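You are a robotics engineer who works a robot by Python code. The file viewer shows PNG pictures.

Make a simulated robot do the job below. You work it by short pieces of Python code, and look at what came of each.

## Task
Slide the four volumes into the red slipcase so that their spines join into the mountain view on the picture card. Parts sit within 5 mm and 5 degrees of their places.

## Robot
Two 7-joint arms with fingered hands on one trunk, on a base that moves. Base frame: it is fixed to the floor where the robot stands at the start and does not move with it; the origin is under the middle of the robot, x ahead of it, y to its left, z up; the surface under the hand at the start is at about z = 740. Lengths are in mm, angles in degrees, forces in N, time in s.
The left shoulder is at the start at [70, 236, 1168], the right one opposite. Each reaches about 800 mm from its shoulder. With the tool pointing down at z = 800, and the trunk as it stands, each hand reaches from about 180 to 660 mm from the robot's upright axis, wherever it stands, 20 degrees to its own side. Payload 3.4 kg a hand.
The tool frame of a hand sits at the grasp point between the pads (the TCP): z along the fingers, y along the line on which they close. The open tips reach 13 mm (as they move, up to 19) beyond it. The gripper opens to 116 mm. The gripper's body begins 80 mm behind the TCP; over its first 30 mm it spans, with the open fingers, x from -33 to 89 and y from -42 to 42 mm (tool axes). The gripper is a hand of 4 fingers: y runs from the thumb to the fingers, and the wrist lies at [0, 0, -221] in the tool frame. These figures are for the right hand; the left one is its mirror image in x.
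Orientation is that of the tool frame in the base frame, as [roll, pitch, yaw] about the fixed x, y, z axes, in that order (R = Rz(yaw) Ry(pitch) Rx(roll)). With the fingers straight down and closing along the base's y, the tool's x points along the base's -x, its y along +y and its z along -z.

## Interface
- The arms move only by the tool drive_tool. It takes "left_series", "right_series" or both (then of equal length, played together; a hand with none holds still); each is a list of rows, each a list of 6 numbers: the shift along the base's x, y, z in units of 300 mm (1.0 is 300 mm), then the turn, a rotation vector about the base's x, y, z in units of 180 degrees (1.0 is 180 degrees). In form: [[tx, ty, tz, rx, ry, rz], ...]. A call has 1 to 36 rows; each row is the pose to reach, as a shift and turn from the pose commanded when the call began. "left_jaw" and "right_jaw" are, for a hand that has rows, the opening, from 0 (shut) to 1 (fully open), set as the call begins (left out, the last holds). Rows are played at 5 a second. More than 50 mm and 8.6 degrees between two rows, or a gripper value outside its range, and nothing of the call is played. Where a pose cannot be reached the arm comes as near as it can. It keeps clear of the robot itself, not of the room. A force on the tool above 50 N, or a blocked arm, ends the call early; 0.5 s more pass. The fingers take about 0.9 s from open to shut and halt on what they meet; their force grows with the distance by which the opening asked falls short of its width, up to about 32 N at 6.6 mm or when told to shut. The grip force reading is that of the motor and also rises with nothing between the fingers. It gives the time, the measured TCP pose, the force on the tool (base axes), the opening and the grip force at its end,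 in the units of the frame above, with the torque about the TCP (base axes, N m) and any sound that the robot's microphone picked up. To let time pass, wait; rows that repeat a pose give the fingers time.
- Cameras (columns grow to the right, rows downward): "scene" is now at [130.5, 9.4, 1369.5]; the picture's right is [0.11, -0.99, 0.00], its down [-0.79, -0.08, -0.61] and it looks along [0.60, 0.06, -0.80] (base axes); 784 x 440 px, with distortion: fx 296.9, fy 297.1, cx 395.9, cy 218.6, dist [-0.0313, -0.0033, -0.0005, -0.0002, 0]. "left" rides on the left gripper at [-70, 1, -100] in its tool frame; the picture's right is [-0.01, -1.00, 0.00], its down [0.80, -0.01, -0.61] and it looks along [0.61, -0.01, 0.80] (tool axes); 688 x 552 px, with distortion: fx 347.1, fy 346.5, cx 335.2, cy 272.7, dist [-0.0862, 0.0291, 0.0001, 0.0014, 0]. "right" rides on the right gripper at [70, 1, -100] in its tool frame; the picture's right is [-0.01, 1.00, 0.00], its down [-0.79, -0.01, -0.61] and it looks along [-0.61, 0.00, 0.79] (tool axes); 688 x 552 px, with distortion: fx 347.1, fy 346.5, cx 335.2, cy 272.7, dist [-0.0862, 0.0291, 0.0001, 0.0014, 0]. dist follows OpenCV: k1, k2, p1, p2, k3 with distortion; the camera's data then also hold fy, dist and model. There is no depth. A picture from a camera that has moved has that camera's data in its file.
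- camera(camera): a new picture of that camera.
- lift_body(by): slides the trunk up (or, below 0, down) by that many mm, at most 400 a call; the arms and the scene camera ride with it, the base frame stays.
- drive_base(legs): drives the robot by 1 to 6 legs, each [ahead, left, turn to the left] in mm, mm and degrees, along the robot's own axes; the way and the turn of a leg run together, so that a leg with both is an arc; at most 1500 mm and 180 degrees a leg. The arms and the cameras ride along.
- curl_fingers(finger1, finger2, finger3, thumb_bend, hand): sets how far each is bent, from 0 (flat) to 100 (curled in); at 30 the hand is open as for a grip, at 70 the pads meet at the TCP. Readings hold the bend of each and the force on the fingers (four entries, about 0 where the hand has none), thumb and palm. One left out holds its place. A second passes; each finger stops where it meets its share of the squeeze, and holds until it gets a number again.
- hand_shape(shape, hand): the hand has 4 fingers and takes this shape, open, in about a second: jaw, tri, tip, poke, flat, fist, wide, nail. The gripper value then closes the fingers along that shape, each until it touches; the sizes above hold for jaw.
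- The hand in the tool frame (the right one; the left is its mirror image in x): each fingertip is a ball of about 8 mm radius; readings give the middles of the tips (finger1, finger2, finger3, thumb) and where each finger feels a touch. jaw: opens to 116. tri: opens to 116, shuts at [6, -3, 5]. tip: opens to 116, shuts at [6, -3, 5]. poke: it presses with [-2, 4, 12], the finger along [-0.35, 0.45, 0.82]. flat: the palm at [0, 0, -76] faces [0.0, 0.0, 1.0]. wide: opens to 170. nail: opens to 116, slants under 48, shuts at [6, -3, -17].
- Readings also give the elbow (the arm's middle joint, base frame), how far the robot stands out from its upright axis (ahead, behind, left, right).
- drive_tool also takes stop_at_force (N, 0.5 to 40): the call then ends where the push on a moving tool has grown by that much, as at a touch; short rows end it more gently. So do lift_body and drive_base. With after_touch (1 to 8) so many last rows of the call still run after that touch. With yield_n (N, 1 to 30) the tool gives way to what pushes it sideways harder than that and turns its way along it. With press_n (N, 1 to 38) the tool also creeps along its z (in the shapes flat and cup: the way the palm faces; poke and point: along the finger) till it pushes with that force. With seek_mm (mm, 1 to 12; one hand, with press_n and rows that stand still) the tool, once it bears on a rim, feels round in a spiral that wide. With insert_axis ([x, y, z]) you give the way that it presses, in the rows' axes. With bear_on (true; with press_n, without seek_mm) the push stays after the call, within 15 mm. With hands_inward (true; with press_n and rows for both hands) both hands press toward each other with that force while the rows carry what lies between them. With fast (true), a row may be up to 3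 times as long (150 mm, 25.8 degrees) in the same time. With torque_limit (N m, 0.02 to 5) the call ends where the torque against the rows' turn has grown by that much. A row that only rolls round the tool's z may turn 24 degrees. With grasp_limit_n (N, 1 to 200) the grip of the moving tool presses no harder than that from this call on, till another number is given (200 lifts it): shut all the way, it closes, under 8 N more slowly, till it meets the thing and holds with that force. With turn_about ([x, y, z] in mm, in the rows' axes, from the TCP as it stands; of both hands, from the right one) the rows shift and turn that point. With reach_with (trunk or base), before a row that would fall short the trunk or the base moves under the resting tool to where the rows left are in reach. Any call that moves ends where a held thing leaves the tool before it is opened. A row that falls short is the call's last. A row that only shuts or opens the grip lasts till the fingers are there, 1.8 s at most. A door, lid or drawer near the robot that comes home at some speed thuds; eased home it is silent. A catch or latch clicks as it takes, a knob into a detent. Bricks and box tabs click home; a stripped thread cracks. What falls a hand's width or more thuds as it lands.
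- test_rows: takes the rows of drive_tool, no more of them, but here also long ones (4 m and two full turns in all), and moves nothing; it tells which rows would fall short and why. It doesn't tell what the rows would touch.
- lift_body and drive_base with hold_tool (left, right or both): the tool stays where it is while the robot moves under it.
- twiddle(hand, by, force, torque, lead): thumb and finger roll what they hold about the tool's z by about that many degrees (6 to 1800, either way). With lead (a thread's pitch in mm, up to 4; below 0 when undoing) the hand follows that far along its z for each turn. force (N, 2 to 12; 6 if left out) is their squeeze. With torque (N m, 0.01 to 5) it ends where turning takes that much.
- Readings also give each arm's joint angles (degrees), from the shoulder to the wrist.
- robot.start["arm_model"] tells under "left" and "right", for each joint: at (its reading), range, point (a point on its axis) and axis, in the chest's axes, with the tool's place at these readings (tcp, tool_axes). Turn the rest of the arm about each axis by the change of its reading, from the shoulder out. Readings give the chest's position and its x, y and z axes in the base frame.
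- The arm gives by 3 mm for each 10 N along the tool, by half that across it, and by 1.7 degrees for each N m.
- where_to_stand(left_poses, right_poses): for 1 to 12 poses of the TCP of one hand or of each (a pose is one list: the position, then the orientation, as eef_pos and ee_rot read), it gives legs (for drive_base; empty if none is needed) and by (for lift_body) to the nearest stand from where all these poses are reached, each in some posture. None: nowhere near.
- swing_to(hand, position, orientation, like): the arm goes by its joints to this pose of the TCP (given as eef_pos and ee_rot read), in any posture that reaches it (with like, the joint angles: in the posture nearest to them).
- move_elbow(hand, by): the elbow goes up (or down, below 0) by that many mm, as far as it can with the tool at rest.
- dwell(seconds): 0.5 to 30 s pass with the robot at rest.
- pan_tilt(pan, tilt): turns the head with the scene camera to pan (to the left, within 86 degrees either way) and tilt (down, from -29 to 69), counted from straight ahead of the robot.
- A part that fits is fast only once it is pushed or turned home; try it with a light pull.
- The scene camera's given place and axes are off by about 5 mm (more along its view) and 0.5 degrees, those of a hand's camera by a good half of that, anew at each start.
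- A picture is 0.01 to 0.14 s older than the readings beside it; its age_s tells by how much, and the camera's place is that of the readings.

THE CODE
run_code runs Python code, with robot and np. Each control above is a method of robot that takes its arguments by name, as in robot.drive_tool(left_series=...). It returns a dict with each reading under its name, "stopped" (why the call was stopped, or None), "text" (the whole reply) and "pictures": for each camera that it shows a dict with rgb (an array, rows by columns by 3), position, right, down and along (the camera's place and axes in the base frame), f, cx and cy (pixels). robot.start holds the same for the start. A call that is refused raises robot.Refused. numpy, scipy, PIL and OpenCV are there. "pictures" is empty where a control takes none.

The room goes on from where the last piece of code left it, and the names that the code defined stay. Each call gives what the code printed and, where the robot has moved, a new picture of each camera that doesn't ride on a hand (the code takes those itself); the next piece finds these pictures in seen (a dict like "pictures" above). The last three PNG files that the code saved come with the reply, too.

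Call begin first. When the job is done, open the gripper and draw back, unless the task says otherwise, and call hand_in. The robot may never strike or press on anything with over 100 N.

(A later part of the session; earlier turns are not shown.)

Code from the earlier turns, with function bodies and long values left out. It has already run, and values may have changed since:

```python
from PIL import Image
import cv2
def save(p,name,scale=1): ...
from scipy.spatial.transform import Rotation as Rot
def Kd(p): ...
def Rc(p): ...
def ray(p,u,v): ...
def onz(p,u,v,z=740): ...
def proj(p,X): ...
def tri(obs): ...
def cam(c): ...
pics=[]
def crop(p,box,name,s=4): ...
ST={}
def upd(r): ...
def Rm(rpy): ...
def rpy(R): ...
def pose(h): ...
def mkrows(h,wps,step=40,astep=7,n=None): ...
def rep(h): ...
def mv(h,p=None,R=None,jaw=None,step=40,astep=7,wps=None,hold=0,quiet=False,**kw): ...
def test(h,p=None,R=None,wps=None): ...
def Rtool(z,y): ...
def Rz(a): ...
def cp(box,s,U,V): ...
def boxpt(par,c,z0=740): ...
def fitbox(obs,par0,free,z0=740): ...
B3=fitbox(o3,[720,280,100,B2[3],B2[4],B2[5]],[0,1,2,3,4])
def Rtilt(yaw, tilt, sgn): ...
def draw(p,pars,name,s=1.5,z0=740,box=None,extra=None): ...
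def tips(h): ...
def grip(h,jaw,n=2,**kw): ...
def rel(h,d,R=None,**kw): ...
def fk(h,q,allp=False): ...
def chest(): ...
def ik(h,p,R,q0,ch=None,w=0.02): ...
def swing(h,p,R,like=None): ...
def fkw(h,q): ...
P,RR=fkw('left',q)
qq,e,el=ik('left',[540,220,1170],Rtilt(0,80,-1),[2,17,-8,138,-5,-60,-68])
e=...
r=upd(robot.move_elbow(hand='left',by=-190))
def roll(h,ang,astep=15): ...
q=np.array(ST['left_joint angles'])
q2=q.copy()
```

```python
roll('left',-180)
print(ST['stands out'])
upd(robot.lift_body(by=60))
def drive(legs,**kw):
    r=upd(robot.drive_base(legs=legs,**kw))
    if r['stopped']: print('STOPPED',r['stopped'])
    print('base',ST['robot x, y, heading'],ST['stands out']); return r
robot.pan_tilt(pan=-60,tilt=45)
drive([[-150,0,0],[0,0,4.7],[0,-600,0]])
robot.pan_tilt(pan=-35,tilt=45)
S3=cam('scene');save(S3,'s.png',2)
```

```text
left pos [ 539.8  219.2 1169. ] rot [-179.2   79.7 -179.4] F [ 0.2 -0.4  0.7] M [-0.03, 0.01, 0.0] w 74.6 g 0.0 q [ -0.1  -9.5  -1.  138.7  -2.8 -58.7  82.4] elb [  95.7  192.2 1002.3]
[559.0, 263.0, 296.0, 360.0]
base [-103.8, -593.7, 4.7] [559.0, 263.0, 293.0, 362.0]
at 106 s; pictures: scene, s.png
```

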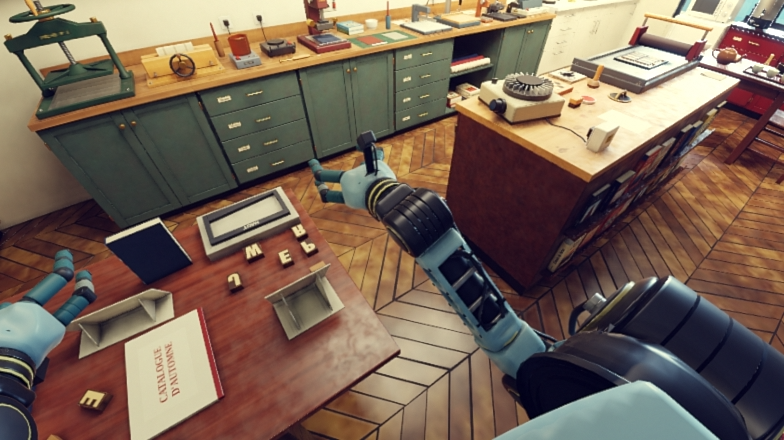

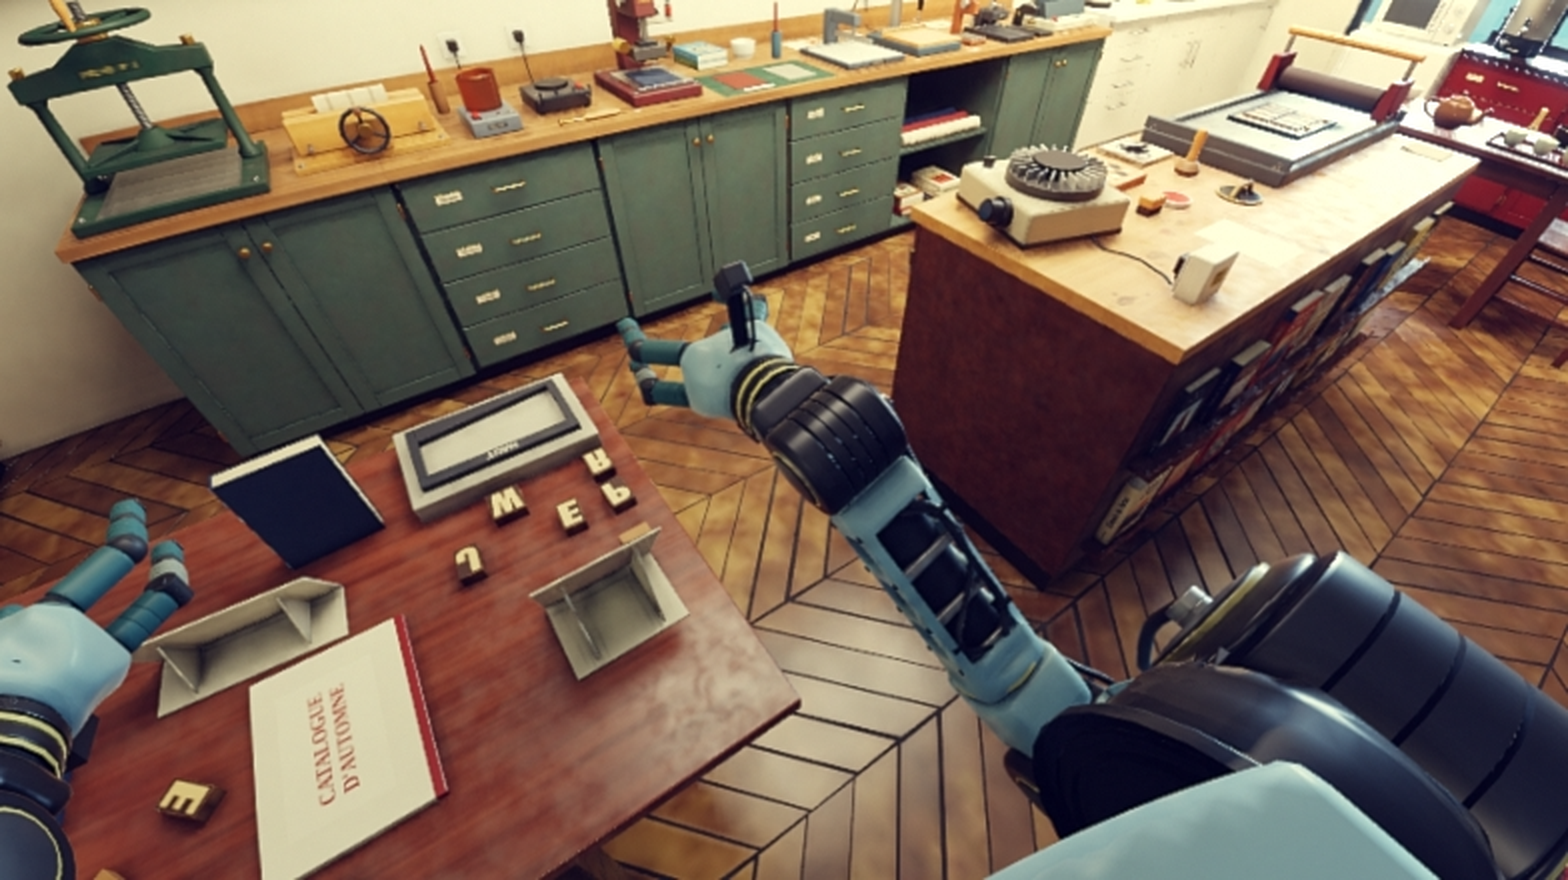

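```python
print('table NR',onz(S3,400,350),'R far',onz(S3,292,188))
print('isl floor near',onz(S3,521,295,0),'left',onz(S3,452,235,0))
print('isl top near',tri([(S3,590,177),(pics[2],787/1.6,255/1.6)]))
print('isl top far',tri([(S3,455.5,106.5),(pics[2],599/1.6,228/1.6)]))
print('cab',onz(S3,125,231,0),onz(S3,313,163,0),onz(S3,455,115,0))
print('counter corner',tri([(S3,28,127),(pics[1],558/1.6,311/1.6)]))
```

```text
table NR [ 283.5 -794.7  740. ] R far [1098.4 -740.5  740. ]
isl floor near [  437.5 -1721.8     0. ] left [ 1019.6 -1660.     -0. ]
isl top near (array([  430. , -1716.6,   870.2]), [array([-0.2, -0.3]), array([0.2, 0.1])])
isl top far (array([ 1158.7, -1642.3,   874.7]), [array([-0.3, -0.8]), array([0.4, 0.5])])
cab [2225.7  361.1    0. ] [ 2344.9 -1108.1     0. ] [ 2453.3 -2812.1     0. ]
counter corner (array([2091.8,  320.9,  878.1]), [array([0.1, 0.1]), array([-0. , -0.1])])
at 106 s; pictures: none, as the robot has not moved
```

```python
def tuv(x,y):
    d=np.array([x-283.5,y+794.7]);a=np.radians(4.4);return np.array([d@[np.cos(a),np.sin(a)],d@[-np.sin(a),np.cos(a)]])
drive([[0,-670,0]])
print(tuv(*ST['robot x, y, heading'][:2]))
robot.pan_tilt(pan=0,tilt=50)
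S4=cam('scene')
print(tuv(1159,-1642),tuv(430,-1717))
```

```text
base [-48.4, -1255.6, 4.0] [559.0, 263.0, 298.0, 359.0]
[-366.3 -434.1]
[ 807.9 -912. ] [  75.3 -930.8]
at 111 s; pictures: scene
```

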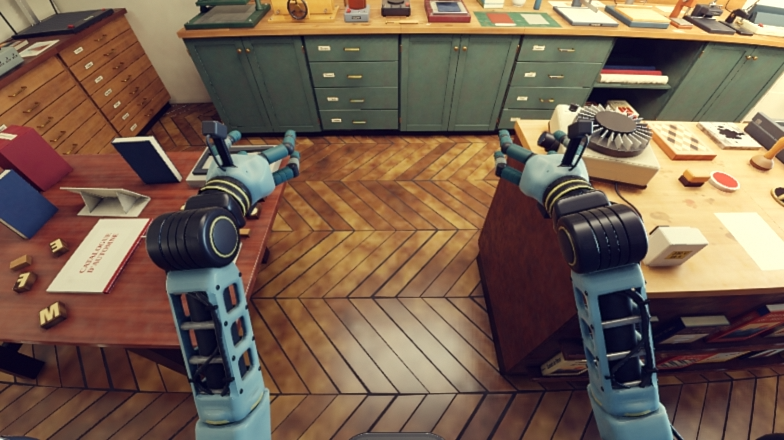

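```python
drive([[800,0,0.4]])
print(tuv(*ST['robot x, y, heading'][:2]))
v=tuv(*ST['robot x, y, heading'][:2])
assert abs(v[1]+435)<40
drive([[1260-v[0],-435-v[1],0]])
print(tuv(*ST['robot x, y, heading'][:2]))
robot.pan_tilt(pan=70,tilt=45)
```

```text
base [758.3, -1199.3, 4.1] [560.0, 263.0, 296.0, 360.0]
[ 442.4 -439.8]
base [1572.7, -1136.4, 4.2] [560.0, 263.0, 296.0, 360.0]
[1259.2 -439.6]
at 123 s; pictures: scene
```

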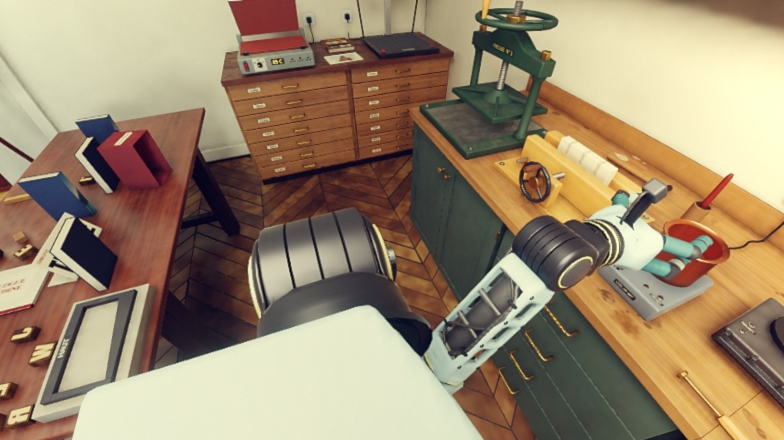

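```python
drive([[0,0,180]])
drive([[0,-650,0]])
print(tuv(*ST['robot x, y, heading'][:2]))
robot.pan_tilt(pan=0,tilt=40)
S5=cam('scene');save(S5,'s.png',2)
for h in('left','right'):rep(h)
```

```text
base [1576.5, -1135.0, -176.1] [559.0, 263.0, 296.0, 360.0]
base [1523.4, -488.8, -175.9] [559.0, 263.0, 293.0, 361.0]
[1259.7  209.9]
left pos [1003.8 -749.3 1229.7] rot [179.6  80.    3.7] F [-0.4  0.1 -0.8] M [0.01, 0.02, 0.02] w 74.6 g 0.0 q [  0.   -9.3  -0.9 138.8  -2.6 -58.7  82.4] elb [1439.8 -686.3 1057.5]
right pos [ 971.  -309.8 1229.6] rot [ 179.6  -79.9 -175.3] F [ 0.2  0.7 -0.2] M [-0.04, 0.01, -0.01] w 76.1 g 0.1 q [  1.9  14.5  -7.8 138.8  -5.3 -60.5 108.2] elb [1397.2 -200.2 1066.3]
at 136 s; pictures: scene, s.png
```

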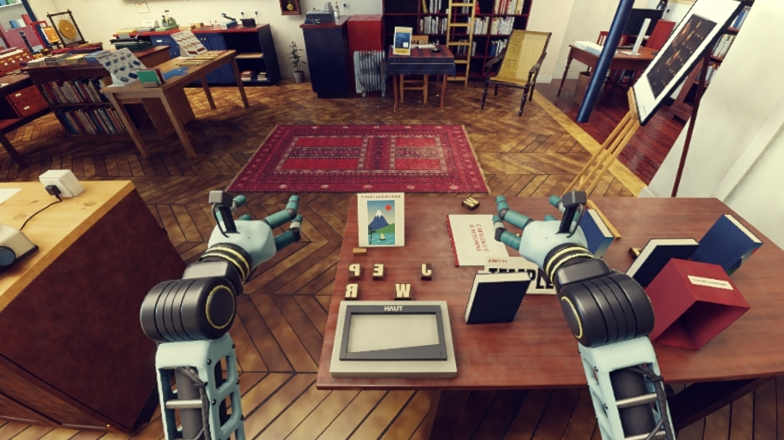

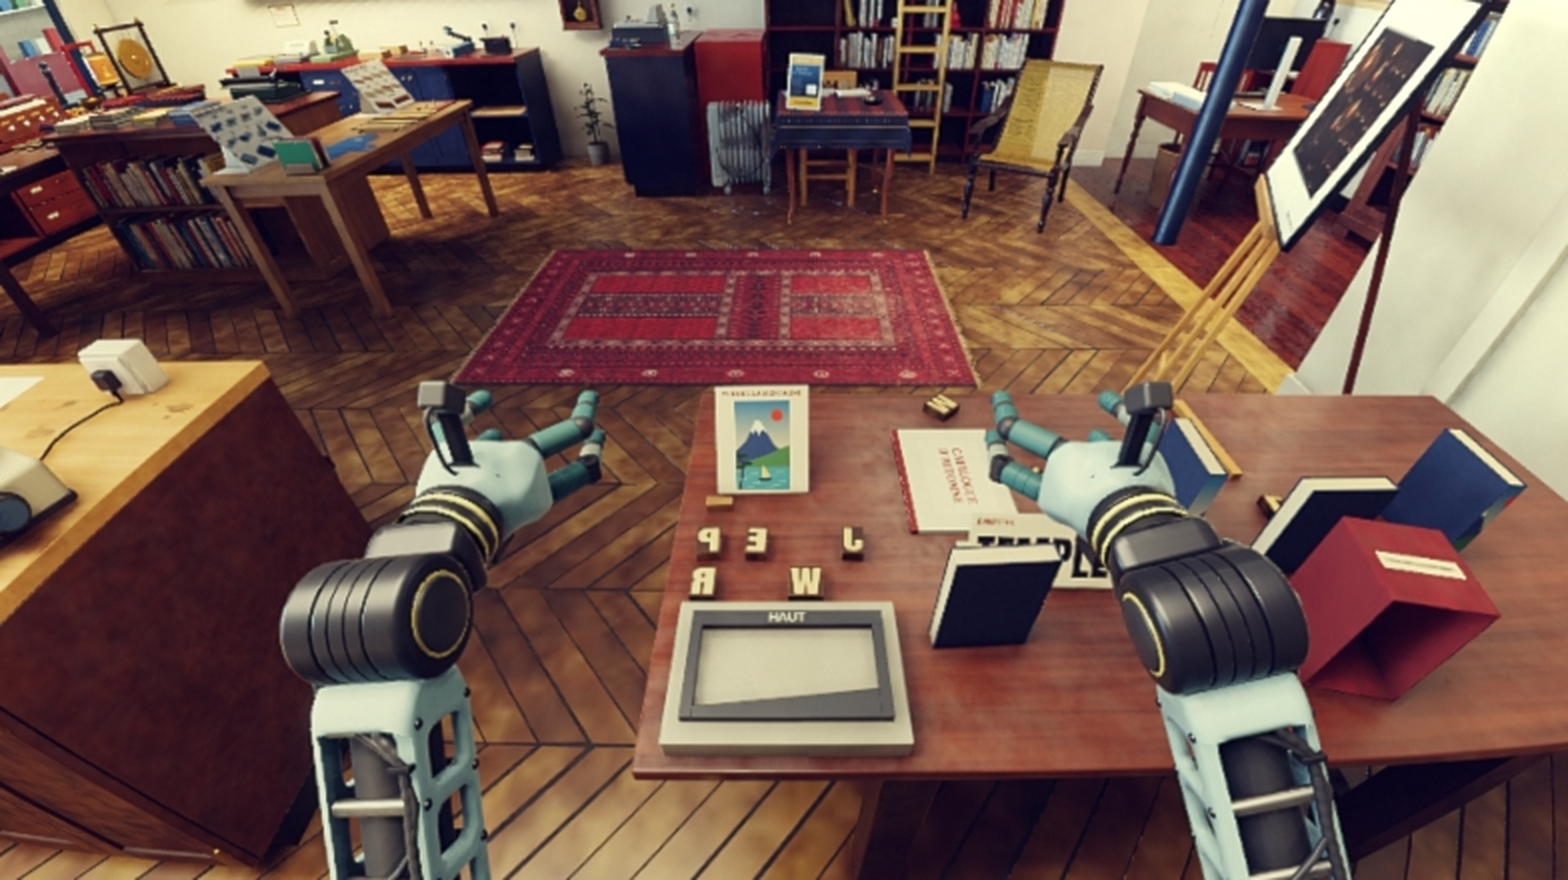

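```python
upd(robot.lift_body(by=-130))
print(onz(S5,358.5,246),onz(S5,404,246))
test('left',[760,-640,990],Rtilt(184,92,1))
mv('left',[760,-640,990],Rtilt(184,92,1),jaw=1)
LC=cam('left');save(LC,'l.png',1.5)
```

```text
[ 597.7 -704.7  740. ] [ 584.6 -531.2  740. ]
left hand would fall short: row 5 (row 5: joint 7 at its end (1 is at the shoulder); short by 13.0 mm and 1.0 degrees; another posture of the arm reaches the last pose; with reach_with the robot looks for a place from which the rows are in reach)
left fingertips at the last pose, as now bent (base frame): [[760.0, -687.0, 1008.0], [759.0, -686.0, 970.0], [752.0, -596.0, 970.0], [754.0, -595.0, 1008.0]]
left pos [ 772.2 -645.6  993.3] rot [ -4.5  88.4 179.6] F [ 0.8 -0.1 -0.3] M [0.01, 0.01, -0.02] w 115.8 g 0.0 q [ 34.6 -13.2  -6.9  57.3 -89.6 -12.8 172.4] elb [1294.3 -680.4  998. ]
at 141 s; pictures: scene, l.png
```

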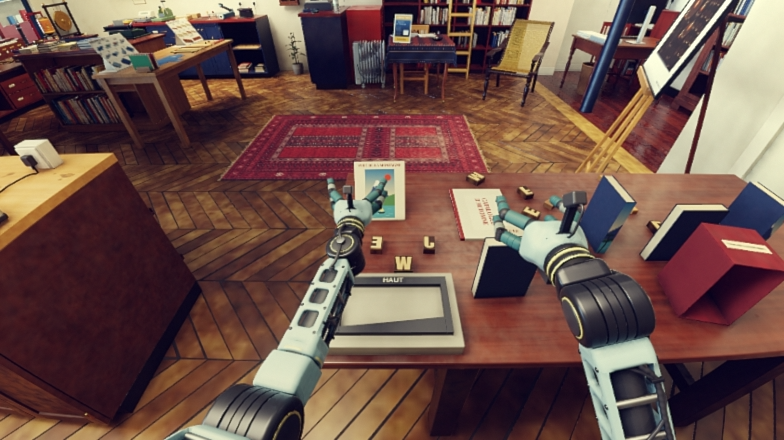

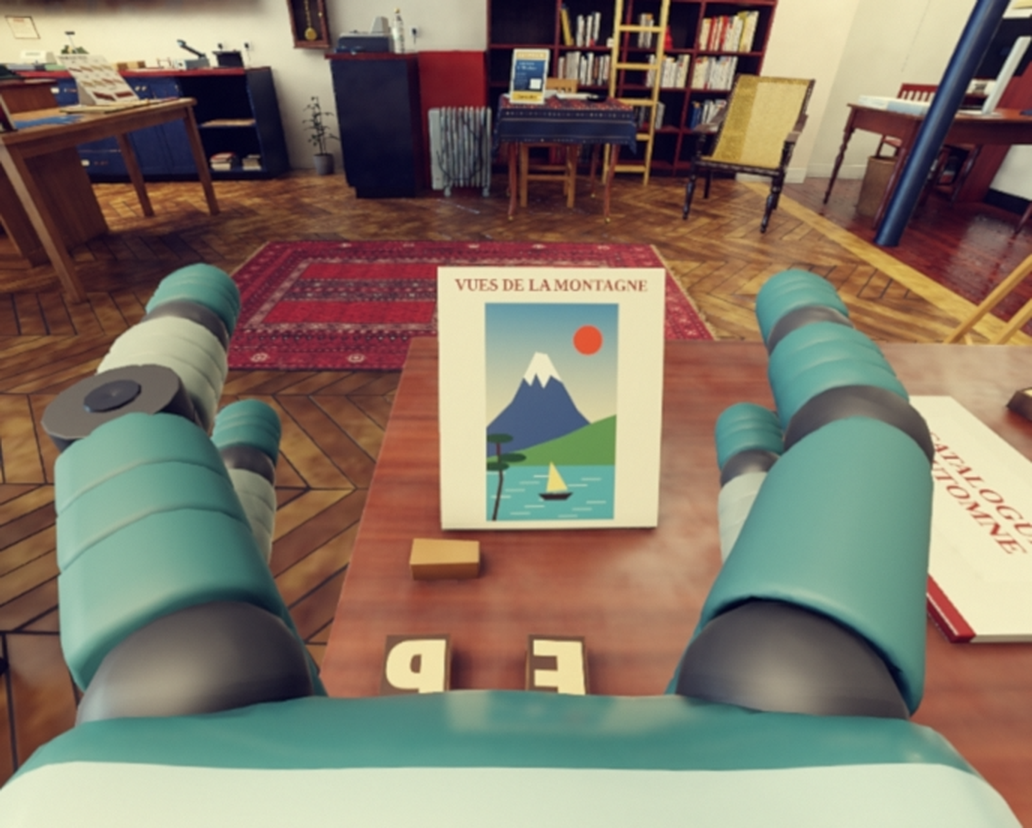

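```python
src=np.float32([cp((0,0),1.5,*x) for x in [(484.5,303),(618,304),(613,518.5),(486,520)]])
Hh=cv2.getPerspectiveTransform(src,np.float32([[0,0],[480,0],[480,800],[0,800]]))
CARD=cv2.warpPerspective(LC['rgb'],Hh,(480,800),flags=cv2.INTER_CUBIC)
im=CARD.copy()
for x in(120,240,360): im[:,x]=0
Image.fromarray(im).save('card.png')
mv('left',[990,-720,1100],Rtilt(184,80,1))
print(ST['stands out'])
```

```text
left pos [ 987.7 -717.7 1099. ] rot [178.3  80.1   2.2] F [0.3 0.2 0.4] M [-0.02, 0.03, -0.02] w 115.8 g 0.2 q [  7.   15.8 -16.  135.2 -11.8 -62.1 114.8] elb [1418.8 -803.4  941.8]
[572.0, 263.0, 365.0, 359.0]
at 144 s; pictures: scene, card.png
```

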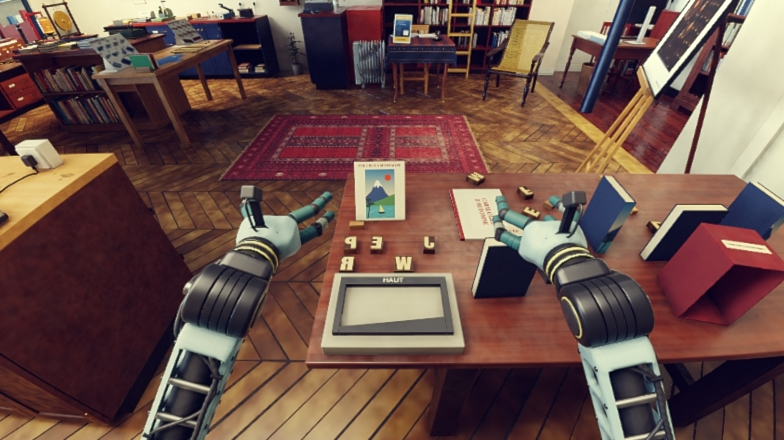

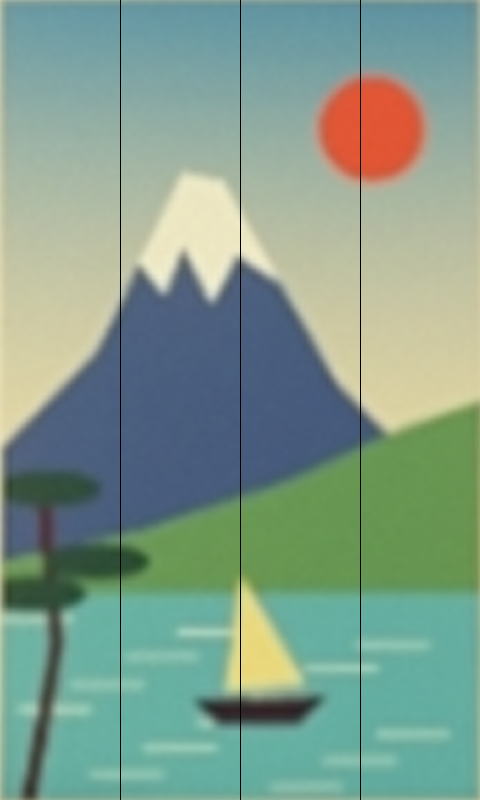

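```python
drive([[0,-650,0]])
print(tuv(*ST['robot x, y, heading'][:2]))
robot.pan_tilt(pan=0,tilt=40)
S6=cam('scene');save(S6,'s.png',2)
```

```text
base [1468.4, 159.7, -175.1] [572.0, 263.0, 366.0, 359.0]
[1254.6  860.7]
at 148 s; pictures: scene, s.png
```

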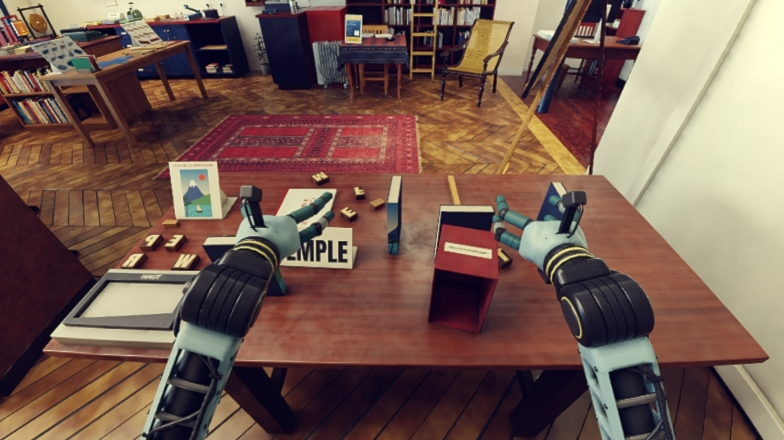

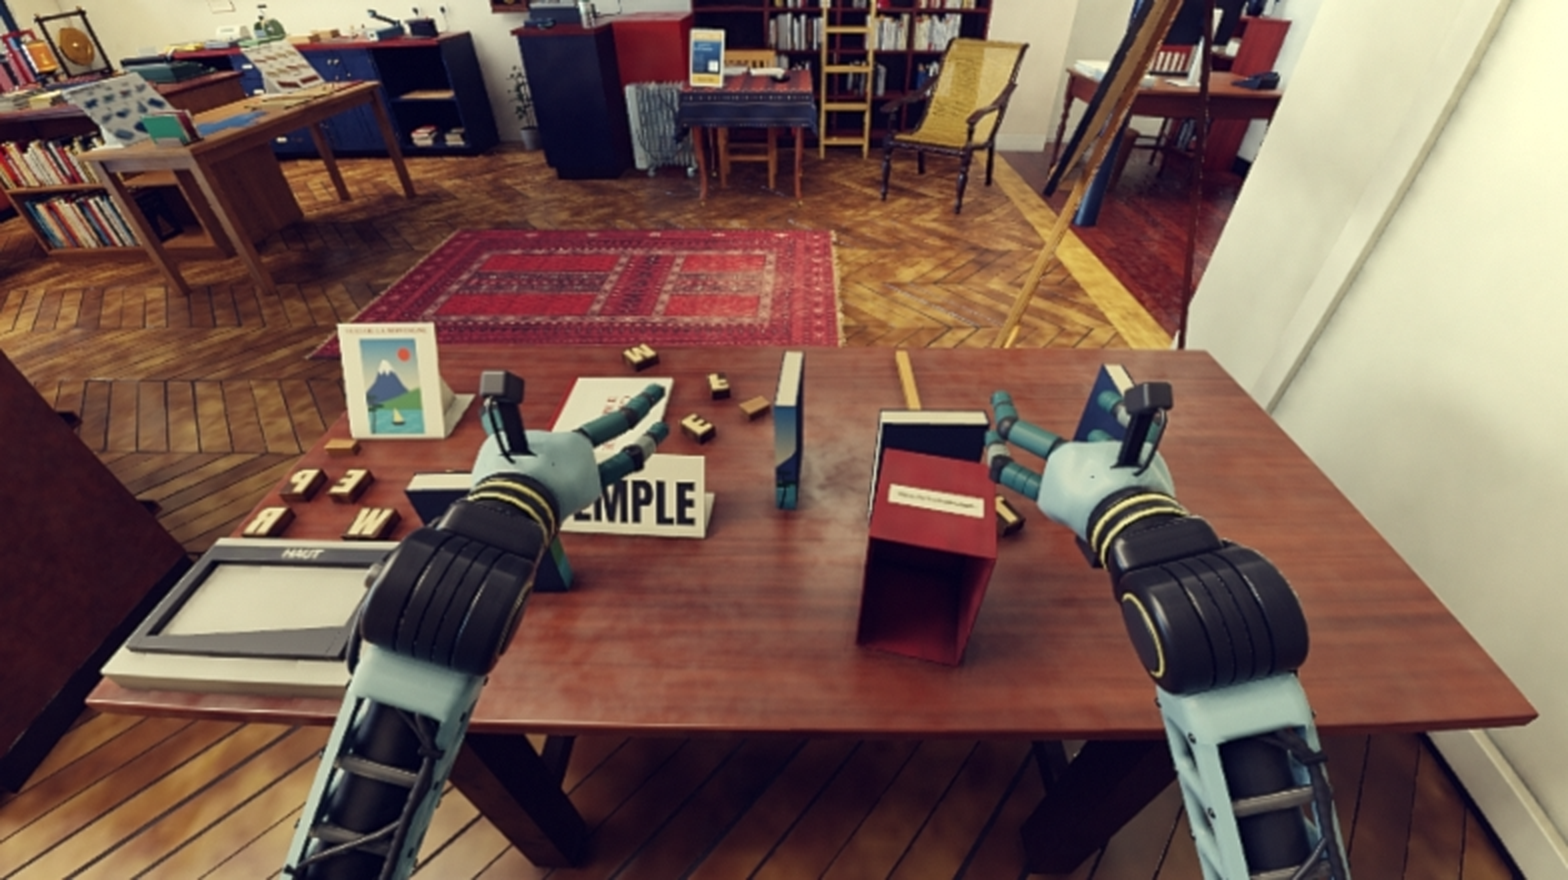

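```python
b=(0,0);s=2
# case frame: a = out of the mouth; b = z x a (= picture's right as seen from the front)
o=[(S6,(1,-1,0),cp(b,s,855,645)),(S6,(1,1,0),cp(b,s,961,666)),(S6,(1,-1,1),cp(b,s,867,537)),(S6,(1,1,1),cp(b,s,997,559)),(S6,(-1,-1,1),cp(b,s,886,448)),(S6,(-1,1,1),cp(b,s,995,465))]
CS=fitbox(o,[880,260,-10,145,130,208],[0,1,2,3,4,5])
draw(S6,[CS,B3+[-6,-3,0,0,0,0],[630,86,0,140,30,200],[627,557,0,140,30,200]],'s.png',s=4,box=(340,150,640,360))
print(onz(S6,44,351),onz(S6,768,357))
```

```text
fit [862.1 271.7  -8.5 143.9 130.5 207.4] res [-0.2 -0.4 -0.7  0.1  0.7 -0.1  0.4  0.4 -0.5 -0.   0.1 -0.1]
[1102.5 -728.2  740. ] [ 966.2 1025.6  740. ]
at 148 s; pictures: s.png
```

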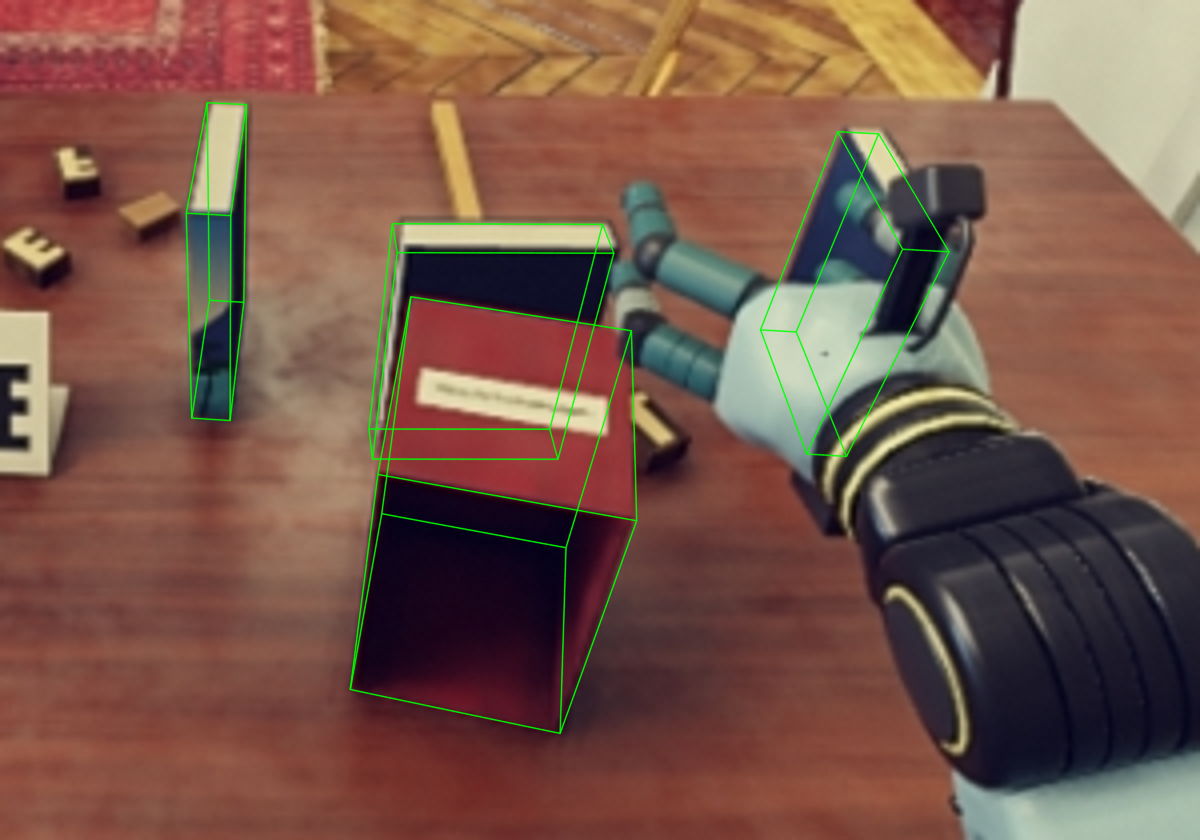

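```python
def caseframe(C):
    a=Rz(C[2])@np.array([1,0,0.]);b=Rz(C[2])@np.array([0,1,0.])
    return np.array([C[0],C[1],740])+a*C[3]/2,a,b
def CP(da,db,z,C=None):
    m,a,b=caseframe(CS if C is None else C);return m+a*da+b*db+[0,0,z]
def chs(x,y,hd,z): return (np.array([x,y,z])+Rz(hd)@np.array([3,0,0]),Rz(hd))
yin=CS[2]+180
for (A,Bb,hd,z) in [(544,-21,184.9,1200),(600,-60,171.5,1120),(620,-100,171.5,1100),(620,0,171.5,1100)]:
    P=CP(A,Bb,0);ch=chs(P[0],P[1],hd,z);print('stand',P[:2],hd,z)
    for da,db in[(135,-47),(135,47),(15,-47),(15,47)]:
        q,e,el=ik('right',CP(da,db,160),Rtilt(yin,80,-1),[0,25,-15,110,-30,-30,130],ch)
        print('  R',da,db,q,round(e,1),el)
```

```text
stand [1468.3  159.9] 184.9 1200
  R 135 -47 [-18.3   8.8 -51.4 114.3 -85.  -65.6 168.5] 0.0 [1445.1  415.6  934.4]
  R 135 47 [-39.3  11.5 -32.  127.7 -89.  -46.1 172. ] 0.6 [1527.1  442.5  974.5]
  R 15 -47 [ -5.6   2.4 -37.3 103.7 -72.7 -53.4 162.2] 0.0 [1382.6  384.5  925.2]
  R 15 47 [-17.9   9.4 -24.  116.3 -66.4 -42.3 158.7] 0.0 [1433.2  427.9  933.2]
stand [1517.9  113.1] 171.5 1120
  R 135 -47 [-11.8  -1.  -46.5 120.1 -66.1 -52.4 141.3] 0.0 [1515.5  327.4  848.6]
  R 135 47 [-19.7   9.5 -32.8 132.7 -52.2 -44.8 135.6] 0.0 [1556.2  377.2  855.4]
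  R 15 -47 [  7.1  -8.1 -35.1 100.3 -53.9 -46.2 137.8] 0.0 [1419.3  311.9  856.9]
  R 15 47 [  3.3   4.7 -27.1 111.7 -38.3 -43.4 131.1] 0.0 [1444.1  373.4  848.5]
stand [1531.8   70.6] 171.5 1100
  R 135 -47 [-10.6   1.4 -40.  125.9 -55.4 -51.3 133.2] 0.0 [1523.7  299.7  826.8]
  R 135 47 [-16.1  14.8 -25.8 136.  -38.8 -46.7 130.8] 0.0 [1554.4  365.4  835.6]
  R 15 -47 [ 10.1  -3.8 -30.8 104.  -43.5 -46.7 131.2] 0.0 [1421.   293.4  837. ]
  R 15 47 [  7.6  11.2 -23.6 112.9 -27.6 -44.8 128.3] 0.0 [1442.3  365.8  835.6]
stand [1546.5  169.5] 171.5 1100
  R 135 -47 [ -3.1 -10.5 -50.8 109.1 -68.1 -57.6 141.3] 0.0 [1497.4  343.8  834.8]
  R 135 47 [-10.2   0.7 -40.7 125.  -56.3 -51.6 133.6] 0.0 [1536.3  394.9  826.8]
  R 15 -47 [ 15.9 -16.4 -38.1  87.9 -58.6 -49.8 142. ] 0.0 [1407.1  334.9  859. ]
  R 15 47 [ 10.3  -4.7 -31.3 103.2 -44.5 -46.8 131.6] 0.0 [1434.4  388.2  837.8]
at 148 s; pictures: none, as the robot has not moved
```

```python
def goto(x,y,hd,**kw):
    bx,by,bh=ST['robot x, y, heading']
    dh=(hd-bh+180)%360-180
    d=Rz(-bh)@np.array([x-bx,y-by,0])
    legs=[]
    if np.linalg.norm(d)>3: legs.append([float(d[0]),float(d[1]),0])
    if abs(dh)>0.3: legs.append([0,0,float(dh)])
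    return drive(legs,**kw)
goto(1532,71,171.5)
upd(robot.lift_body(by=-90,hold_tool='both'))
for h in('left','right'):rep(h)
print(ST['chest position'])
mv('right',CP(150,0,170),Rtilt(yin,88,-1),jaw=1,step=30)
def snap(c,n=1):
    ps=[]
    for i in range(n):
        r=robot.camera(camera=c); upd(r); ps.append(r['pictures'][c])
    p=dict(ps[0])
    if n>1:
        p['rgb']=np.round(np.mean([q['rgb'].astype(float) for q in ps],0)).astype(np.uint8)
    if c!='scene':
        p['tcp']=pose(c);p['tips']=np.array(ST[c+'_fingertips'])
    p['cam']=c
    return p
V=[snap('right',3)]
draw(V[0],[CS],'r.png',s=1.8)
save(V[0],'r2.png',1.8)
```

```text
base [1533.3, 76.7, 171.6] [572.0, 263.0, 366.0, 359.0]
left pos [ 960.9  -27.5 1100.1] rot [179.1  80.   -9.8] F [-0.5 -0.2  0.3] M [0.0, 0.02, -0.04] w 115.8 g 0.0 q [ 24.9  12.9 -14.7 136.7  -4.5 -80.5 109.4] elb [1288.6 -177.5  881.4]
right pos [1033.7  373.6 1100.3] rot [179.2 -79.9 172.2] F [ 0.5 -0.6 -0.8] M [0.04, 0.0, 0.01] w 76.1 g 0.1 q [ 21.1  13.6  -7.2 140.2   0.8 -80.4 105. ] elb [1387.8  400.7  872.4]
[1533.2, 76.5, 1111.5]
right pos [1083.9  237.5  909.6] rot [173.6 -88.  177.6] F [-0.6  0.7 -0.1] M [0.01, 0.0, 0.02] w 115.3 g 0.0 q [-23.4   1.6 -31.3 129.4 -66.2 -32.8 141. ] elb [1585.9  301.8  851.6]
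at 155 s; pictures: scene, r.png, r2.png
```

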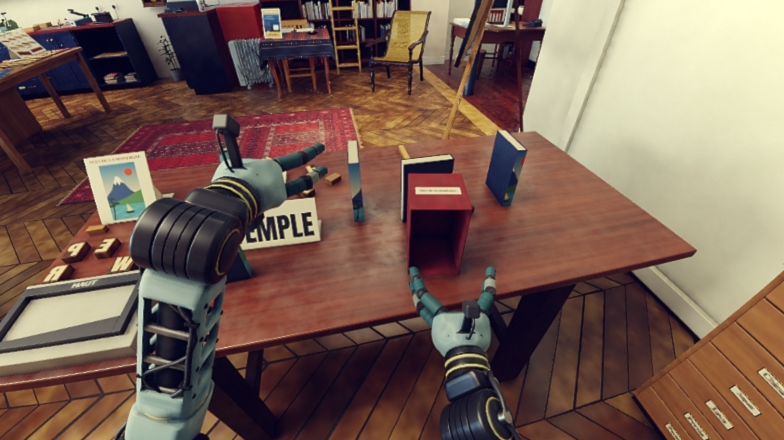

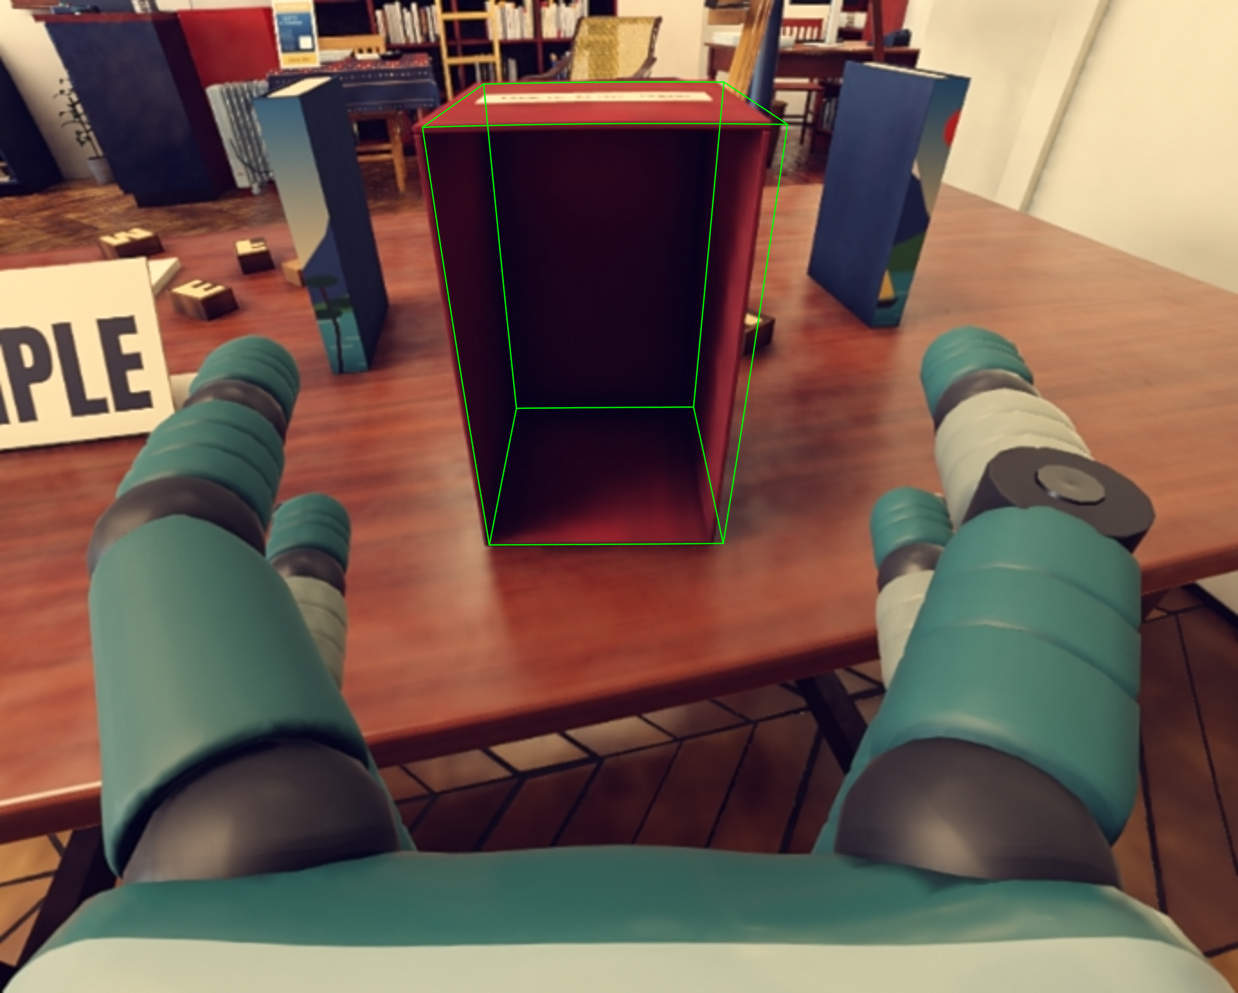

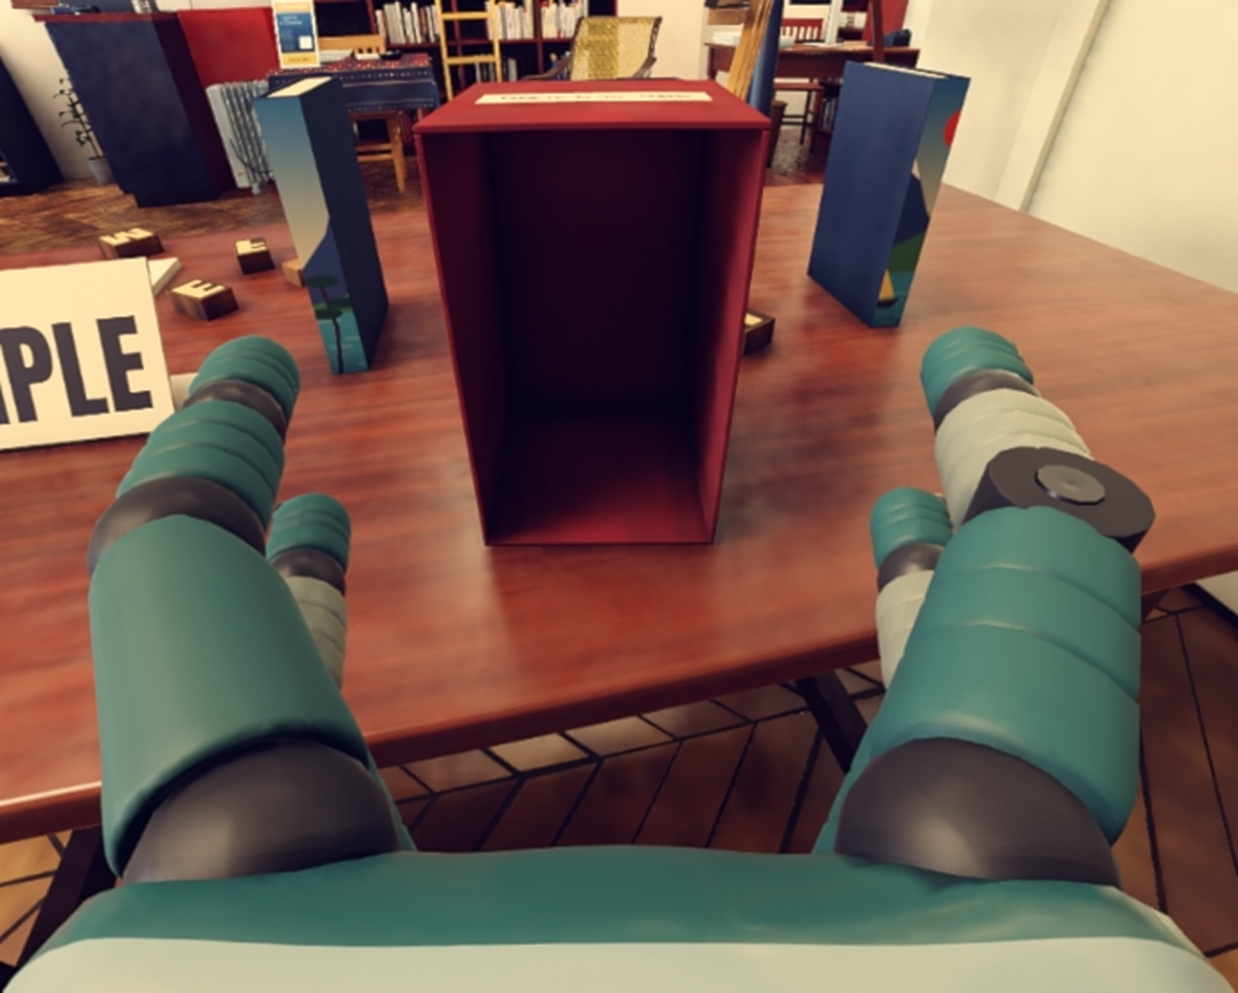

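```python
def rollR(R,a): return R@Rot.from_euler('z',a,degrees=True).as_matrix()
views=[(CP(50,0,120),Rtilt(yin,90,-1)),(CP(110,150,190),Rtilt(yin+35,80,-1)),(CP(30,120,320),Rtilt(yin+35,60,-1)),(CP(20,0,330),Rtilt(yin,55,-1)),(CP(110,-110,200),Rtilt(yin-20,80,-1)),(CP(130,0,180),rollR(Rtilt(yin,80,-1),-70))]
for p_,R_ in views:
    r=robot.test_rows(right_series=mkrows('right',[(p_,R_)],60,12))
    if 'every row' not in r['text']: print(r['text'][:300]); continue
    mv('right',p_,R_,step=30,astep=6,hold=1)
    V.append(snap('right',2))
def sheet(ps,name,cols=3,s=0.75):
    ims=[cv2.resize(p['rgb'] if isinstance(p,dict) else p,None,fx=s,fy=s,interpolation=cv2.INTER_AREA if s<1 else cv2.INTER_CUBIC) for p in ps]
    while len(ims)%cols: ims.append(np.zeros_like(ims[0]))
    Image.fromarray(np.vstack([np.hstack(ims[i:i+cols]) for i in range(0,len(ims),cols)])).save(name)
sheet(V[1:],'sheet.png')
```

```text
right pos [983.4 255.9 859.5] rot [-115.4  -89.9  107.4] F [1.5 0.3 0.4] M [0.02, -0.01, 0.01] w 115.3 g 0.1 q [ -6.4  -3.8 -21.9 104.  -71.6 -22.  154.2] elb [1499.8  290.5  841.6]
right pos [1061.9  393.6  931.7] rot [-179.   -80.1 -154.6] F [ 0.2 -0.2  0.1] M [-0.01, 0.0, -0.02] w 115.3 g 0.0 q [-23.1  76.3   1.2 122.5   3.4   3.4 153. ] elb [1540.7  582.3 1043.2]
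right pos [ 980.8  373.3 1058.8] rot [ 180.   -60.  -153.4] F [ 0.5  0.4 -0.3] M [0.0, 0.01, -0.01] w 115.3 g 0.1 q [ 48.6  58.  -28.  110.1  75.1 -59.7  91.9] elb [1403.3  562.8 1024.7]
right pos [ 953.8  259.4 1070.2] rot [179.6 -54.9 171.7] F [-0.1 -0.6  0.1] M [-0.01, -0.01, 0.0] w 115.3 g 0.1 q [ 69.9  25.1 -51.4 107.6  27.3 -96.7 143.8] elb [1271.2  451.9 1039.1]
right pos [1024.7  135.4  940.2] rot [179.6 -80.  152.4] F [-1.1 -0.2  0.1] M [0.0, -0.02, 0.0] w 115.3 g 0.0 q [  39.1   -1.6  -72.5   97.7  -45.2 -104.1  163.6] elb [1320.6  310.3  907. ]
right pos [1061.7  244.5  919.5] rot [ 100.2  -20.  -102.3] F [0.3 0.7 0.5] M [0.03, -0.03, 0.01] w 115.3 g 0.0 q [ 36.5  40.5 -75.3 131.2 -33.7 -83.6 101.2] elb [1386.9  498.2  933.5]
at 169 s; pictures: scene, sheet.png
```

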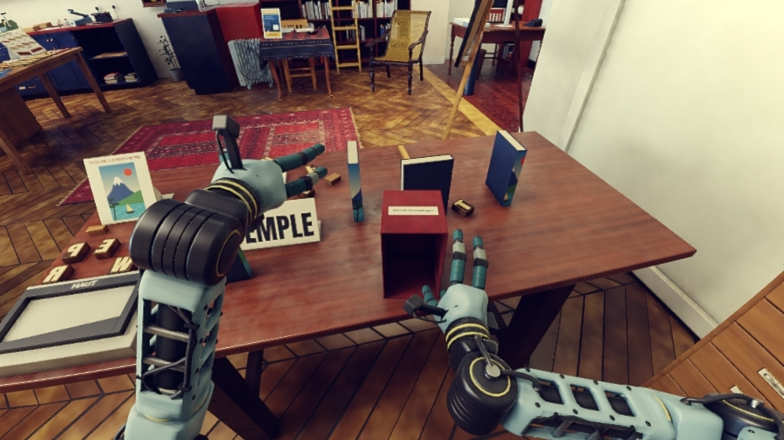

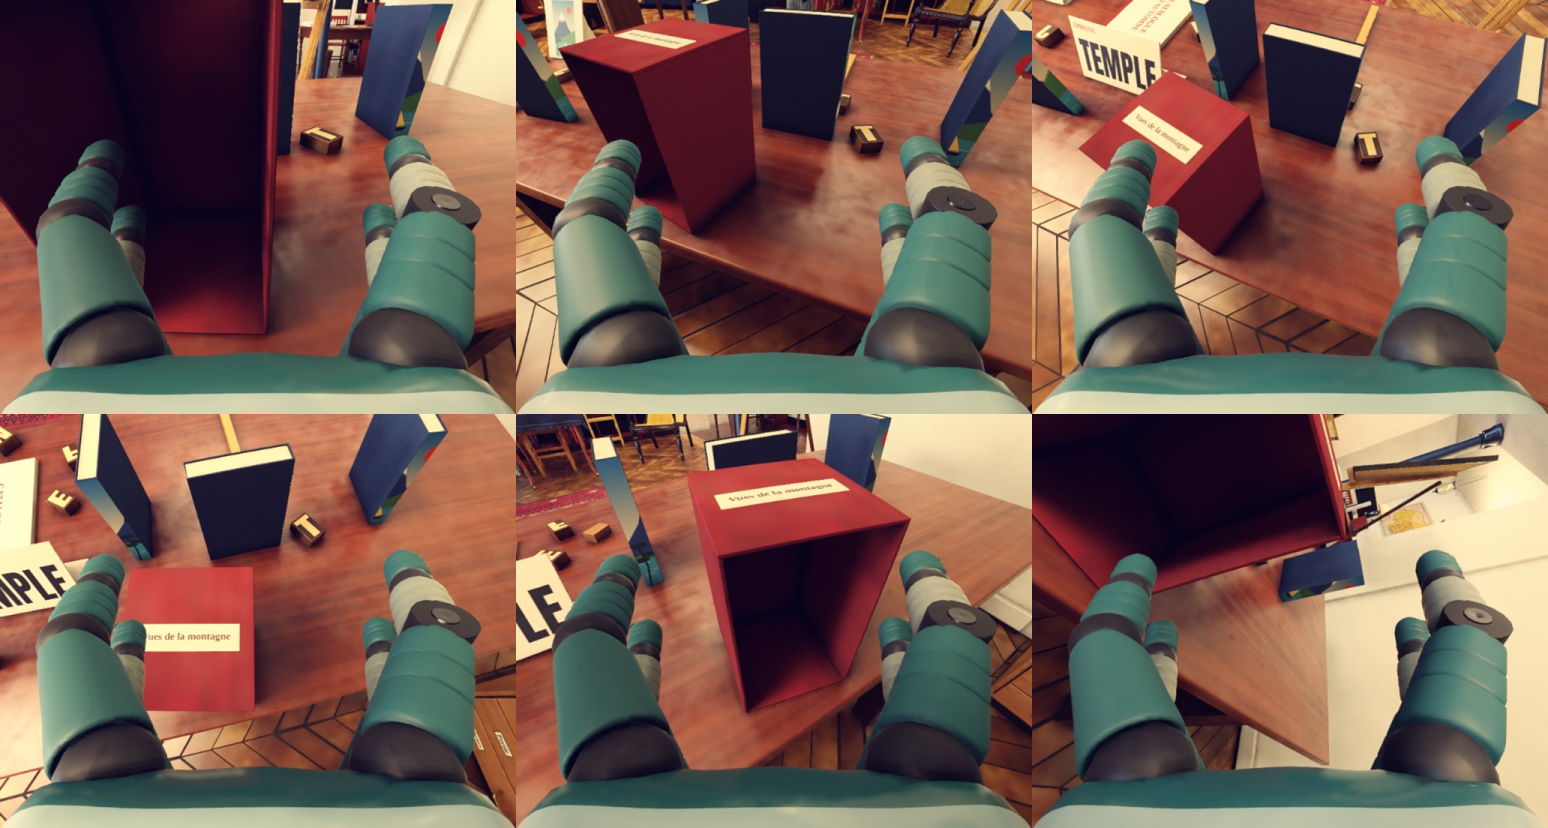

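```python
S7=snap('scene',3)
draw(S7,[CS],'s.png',s=6,box=(350,140,530,320))
crop(S7,(350,140,530,320),'s2.png',6)
draw(V[1],[CS],'r.png',s=1.5)
```

```text
at 169 s; pictures: s.png, s2.png, r.png
```

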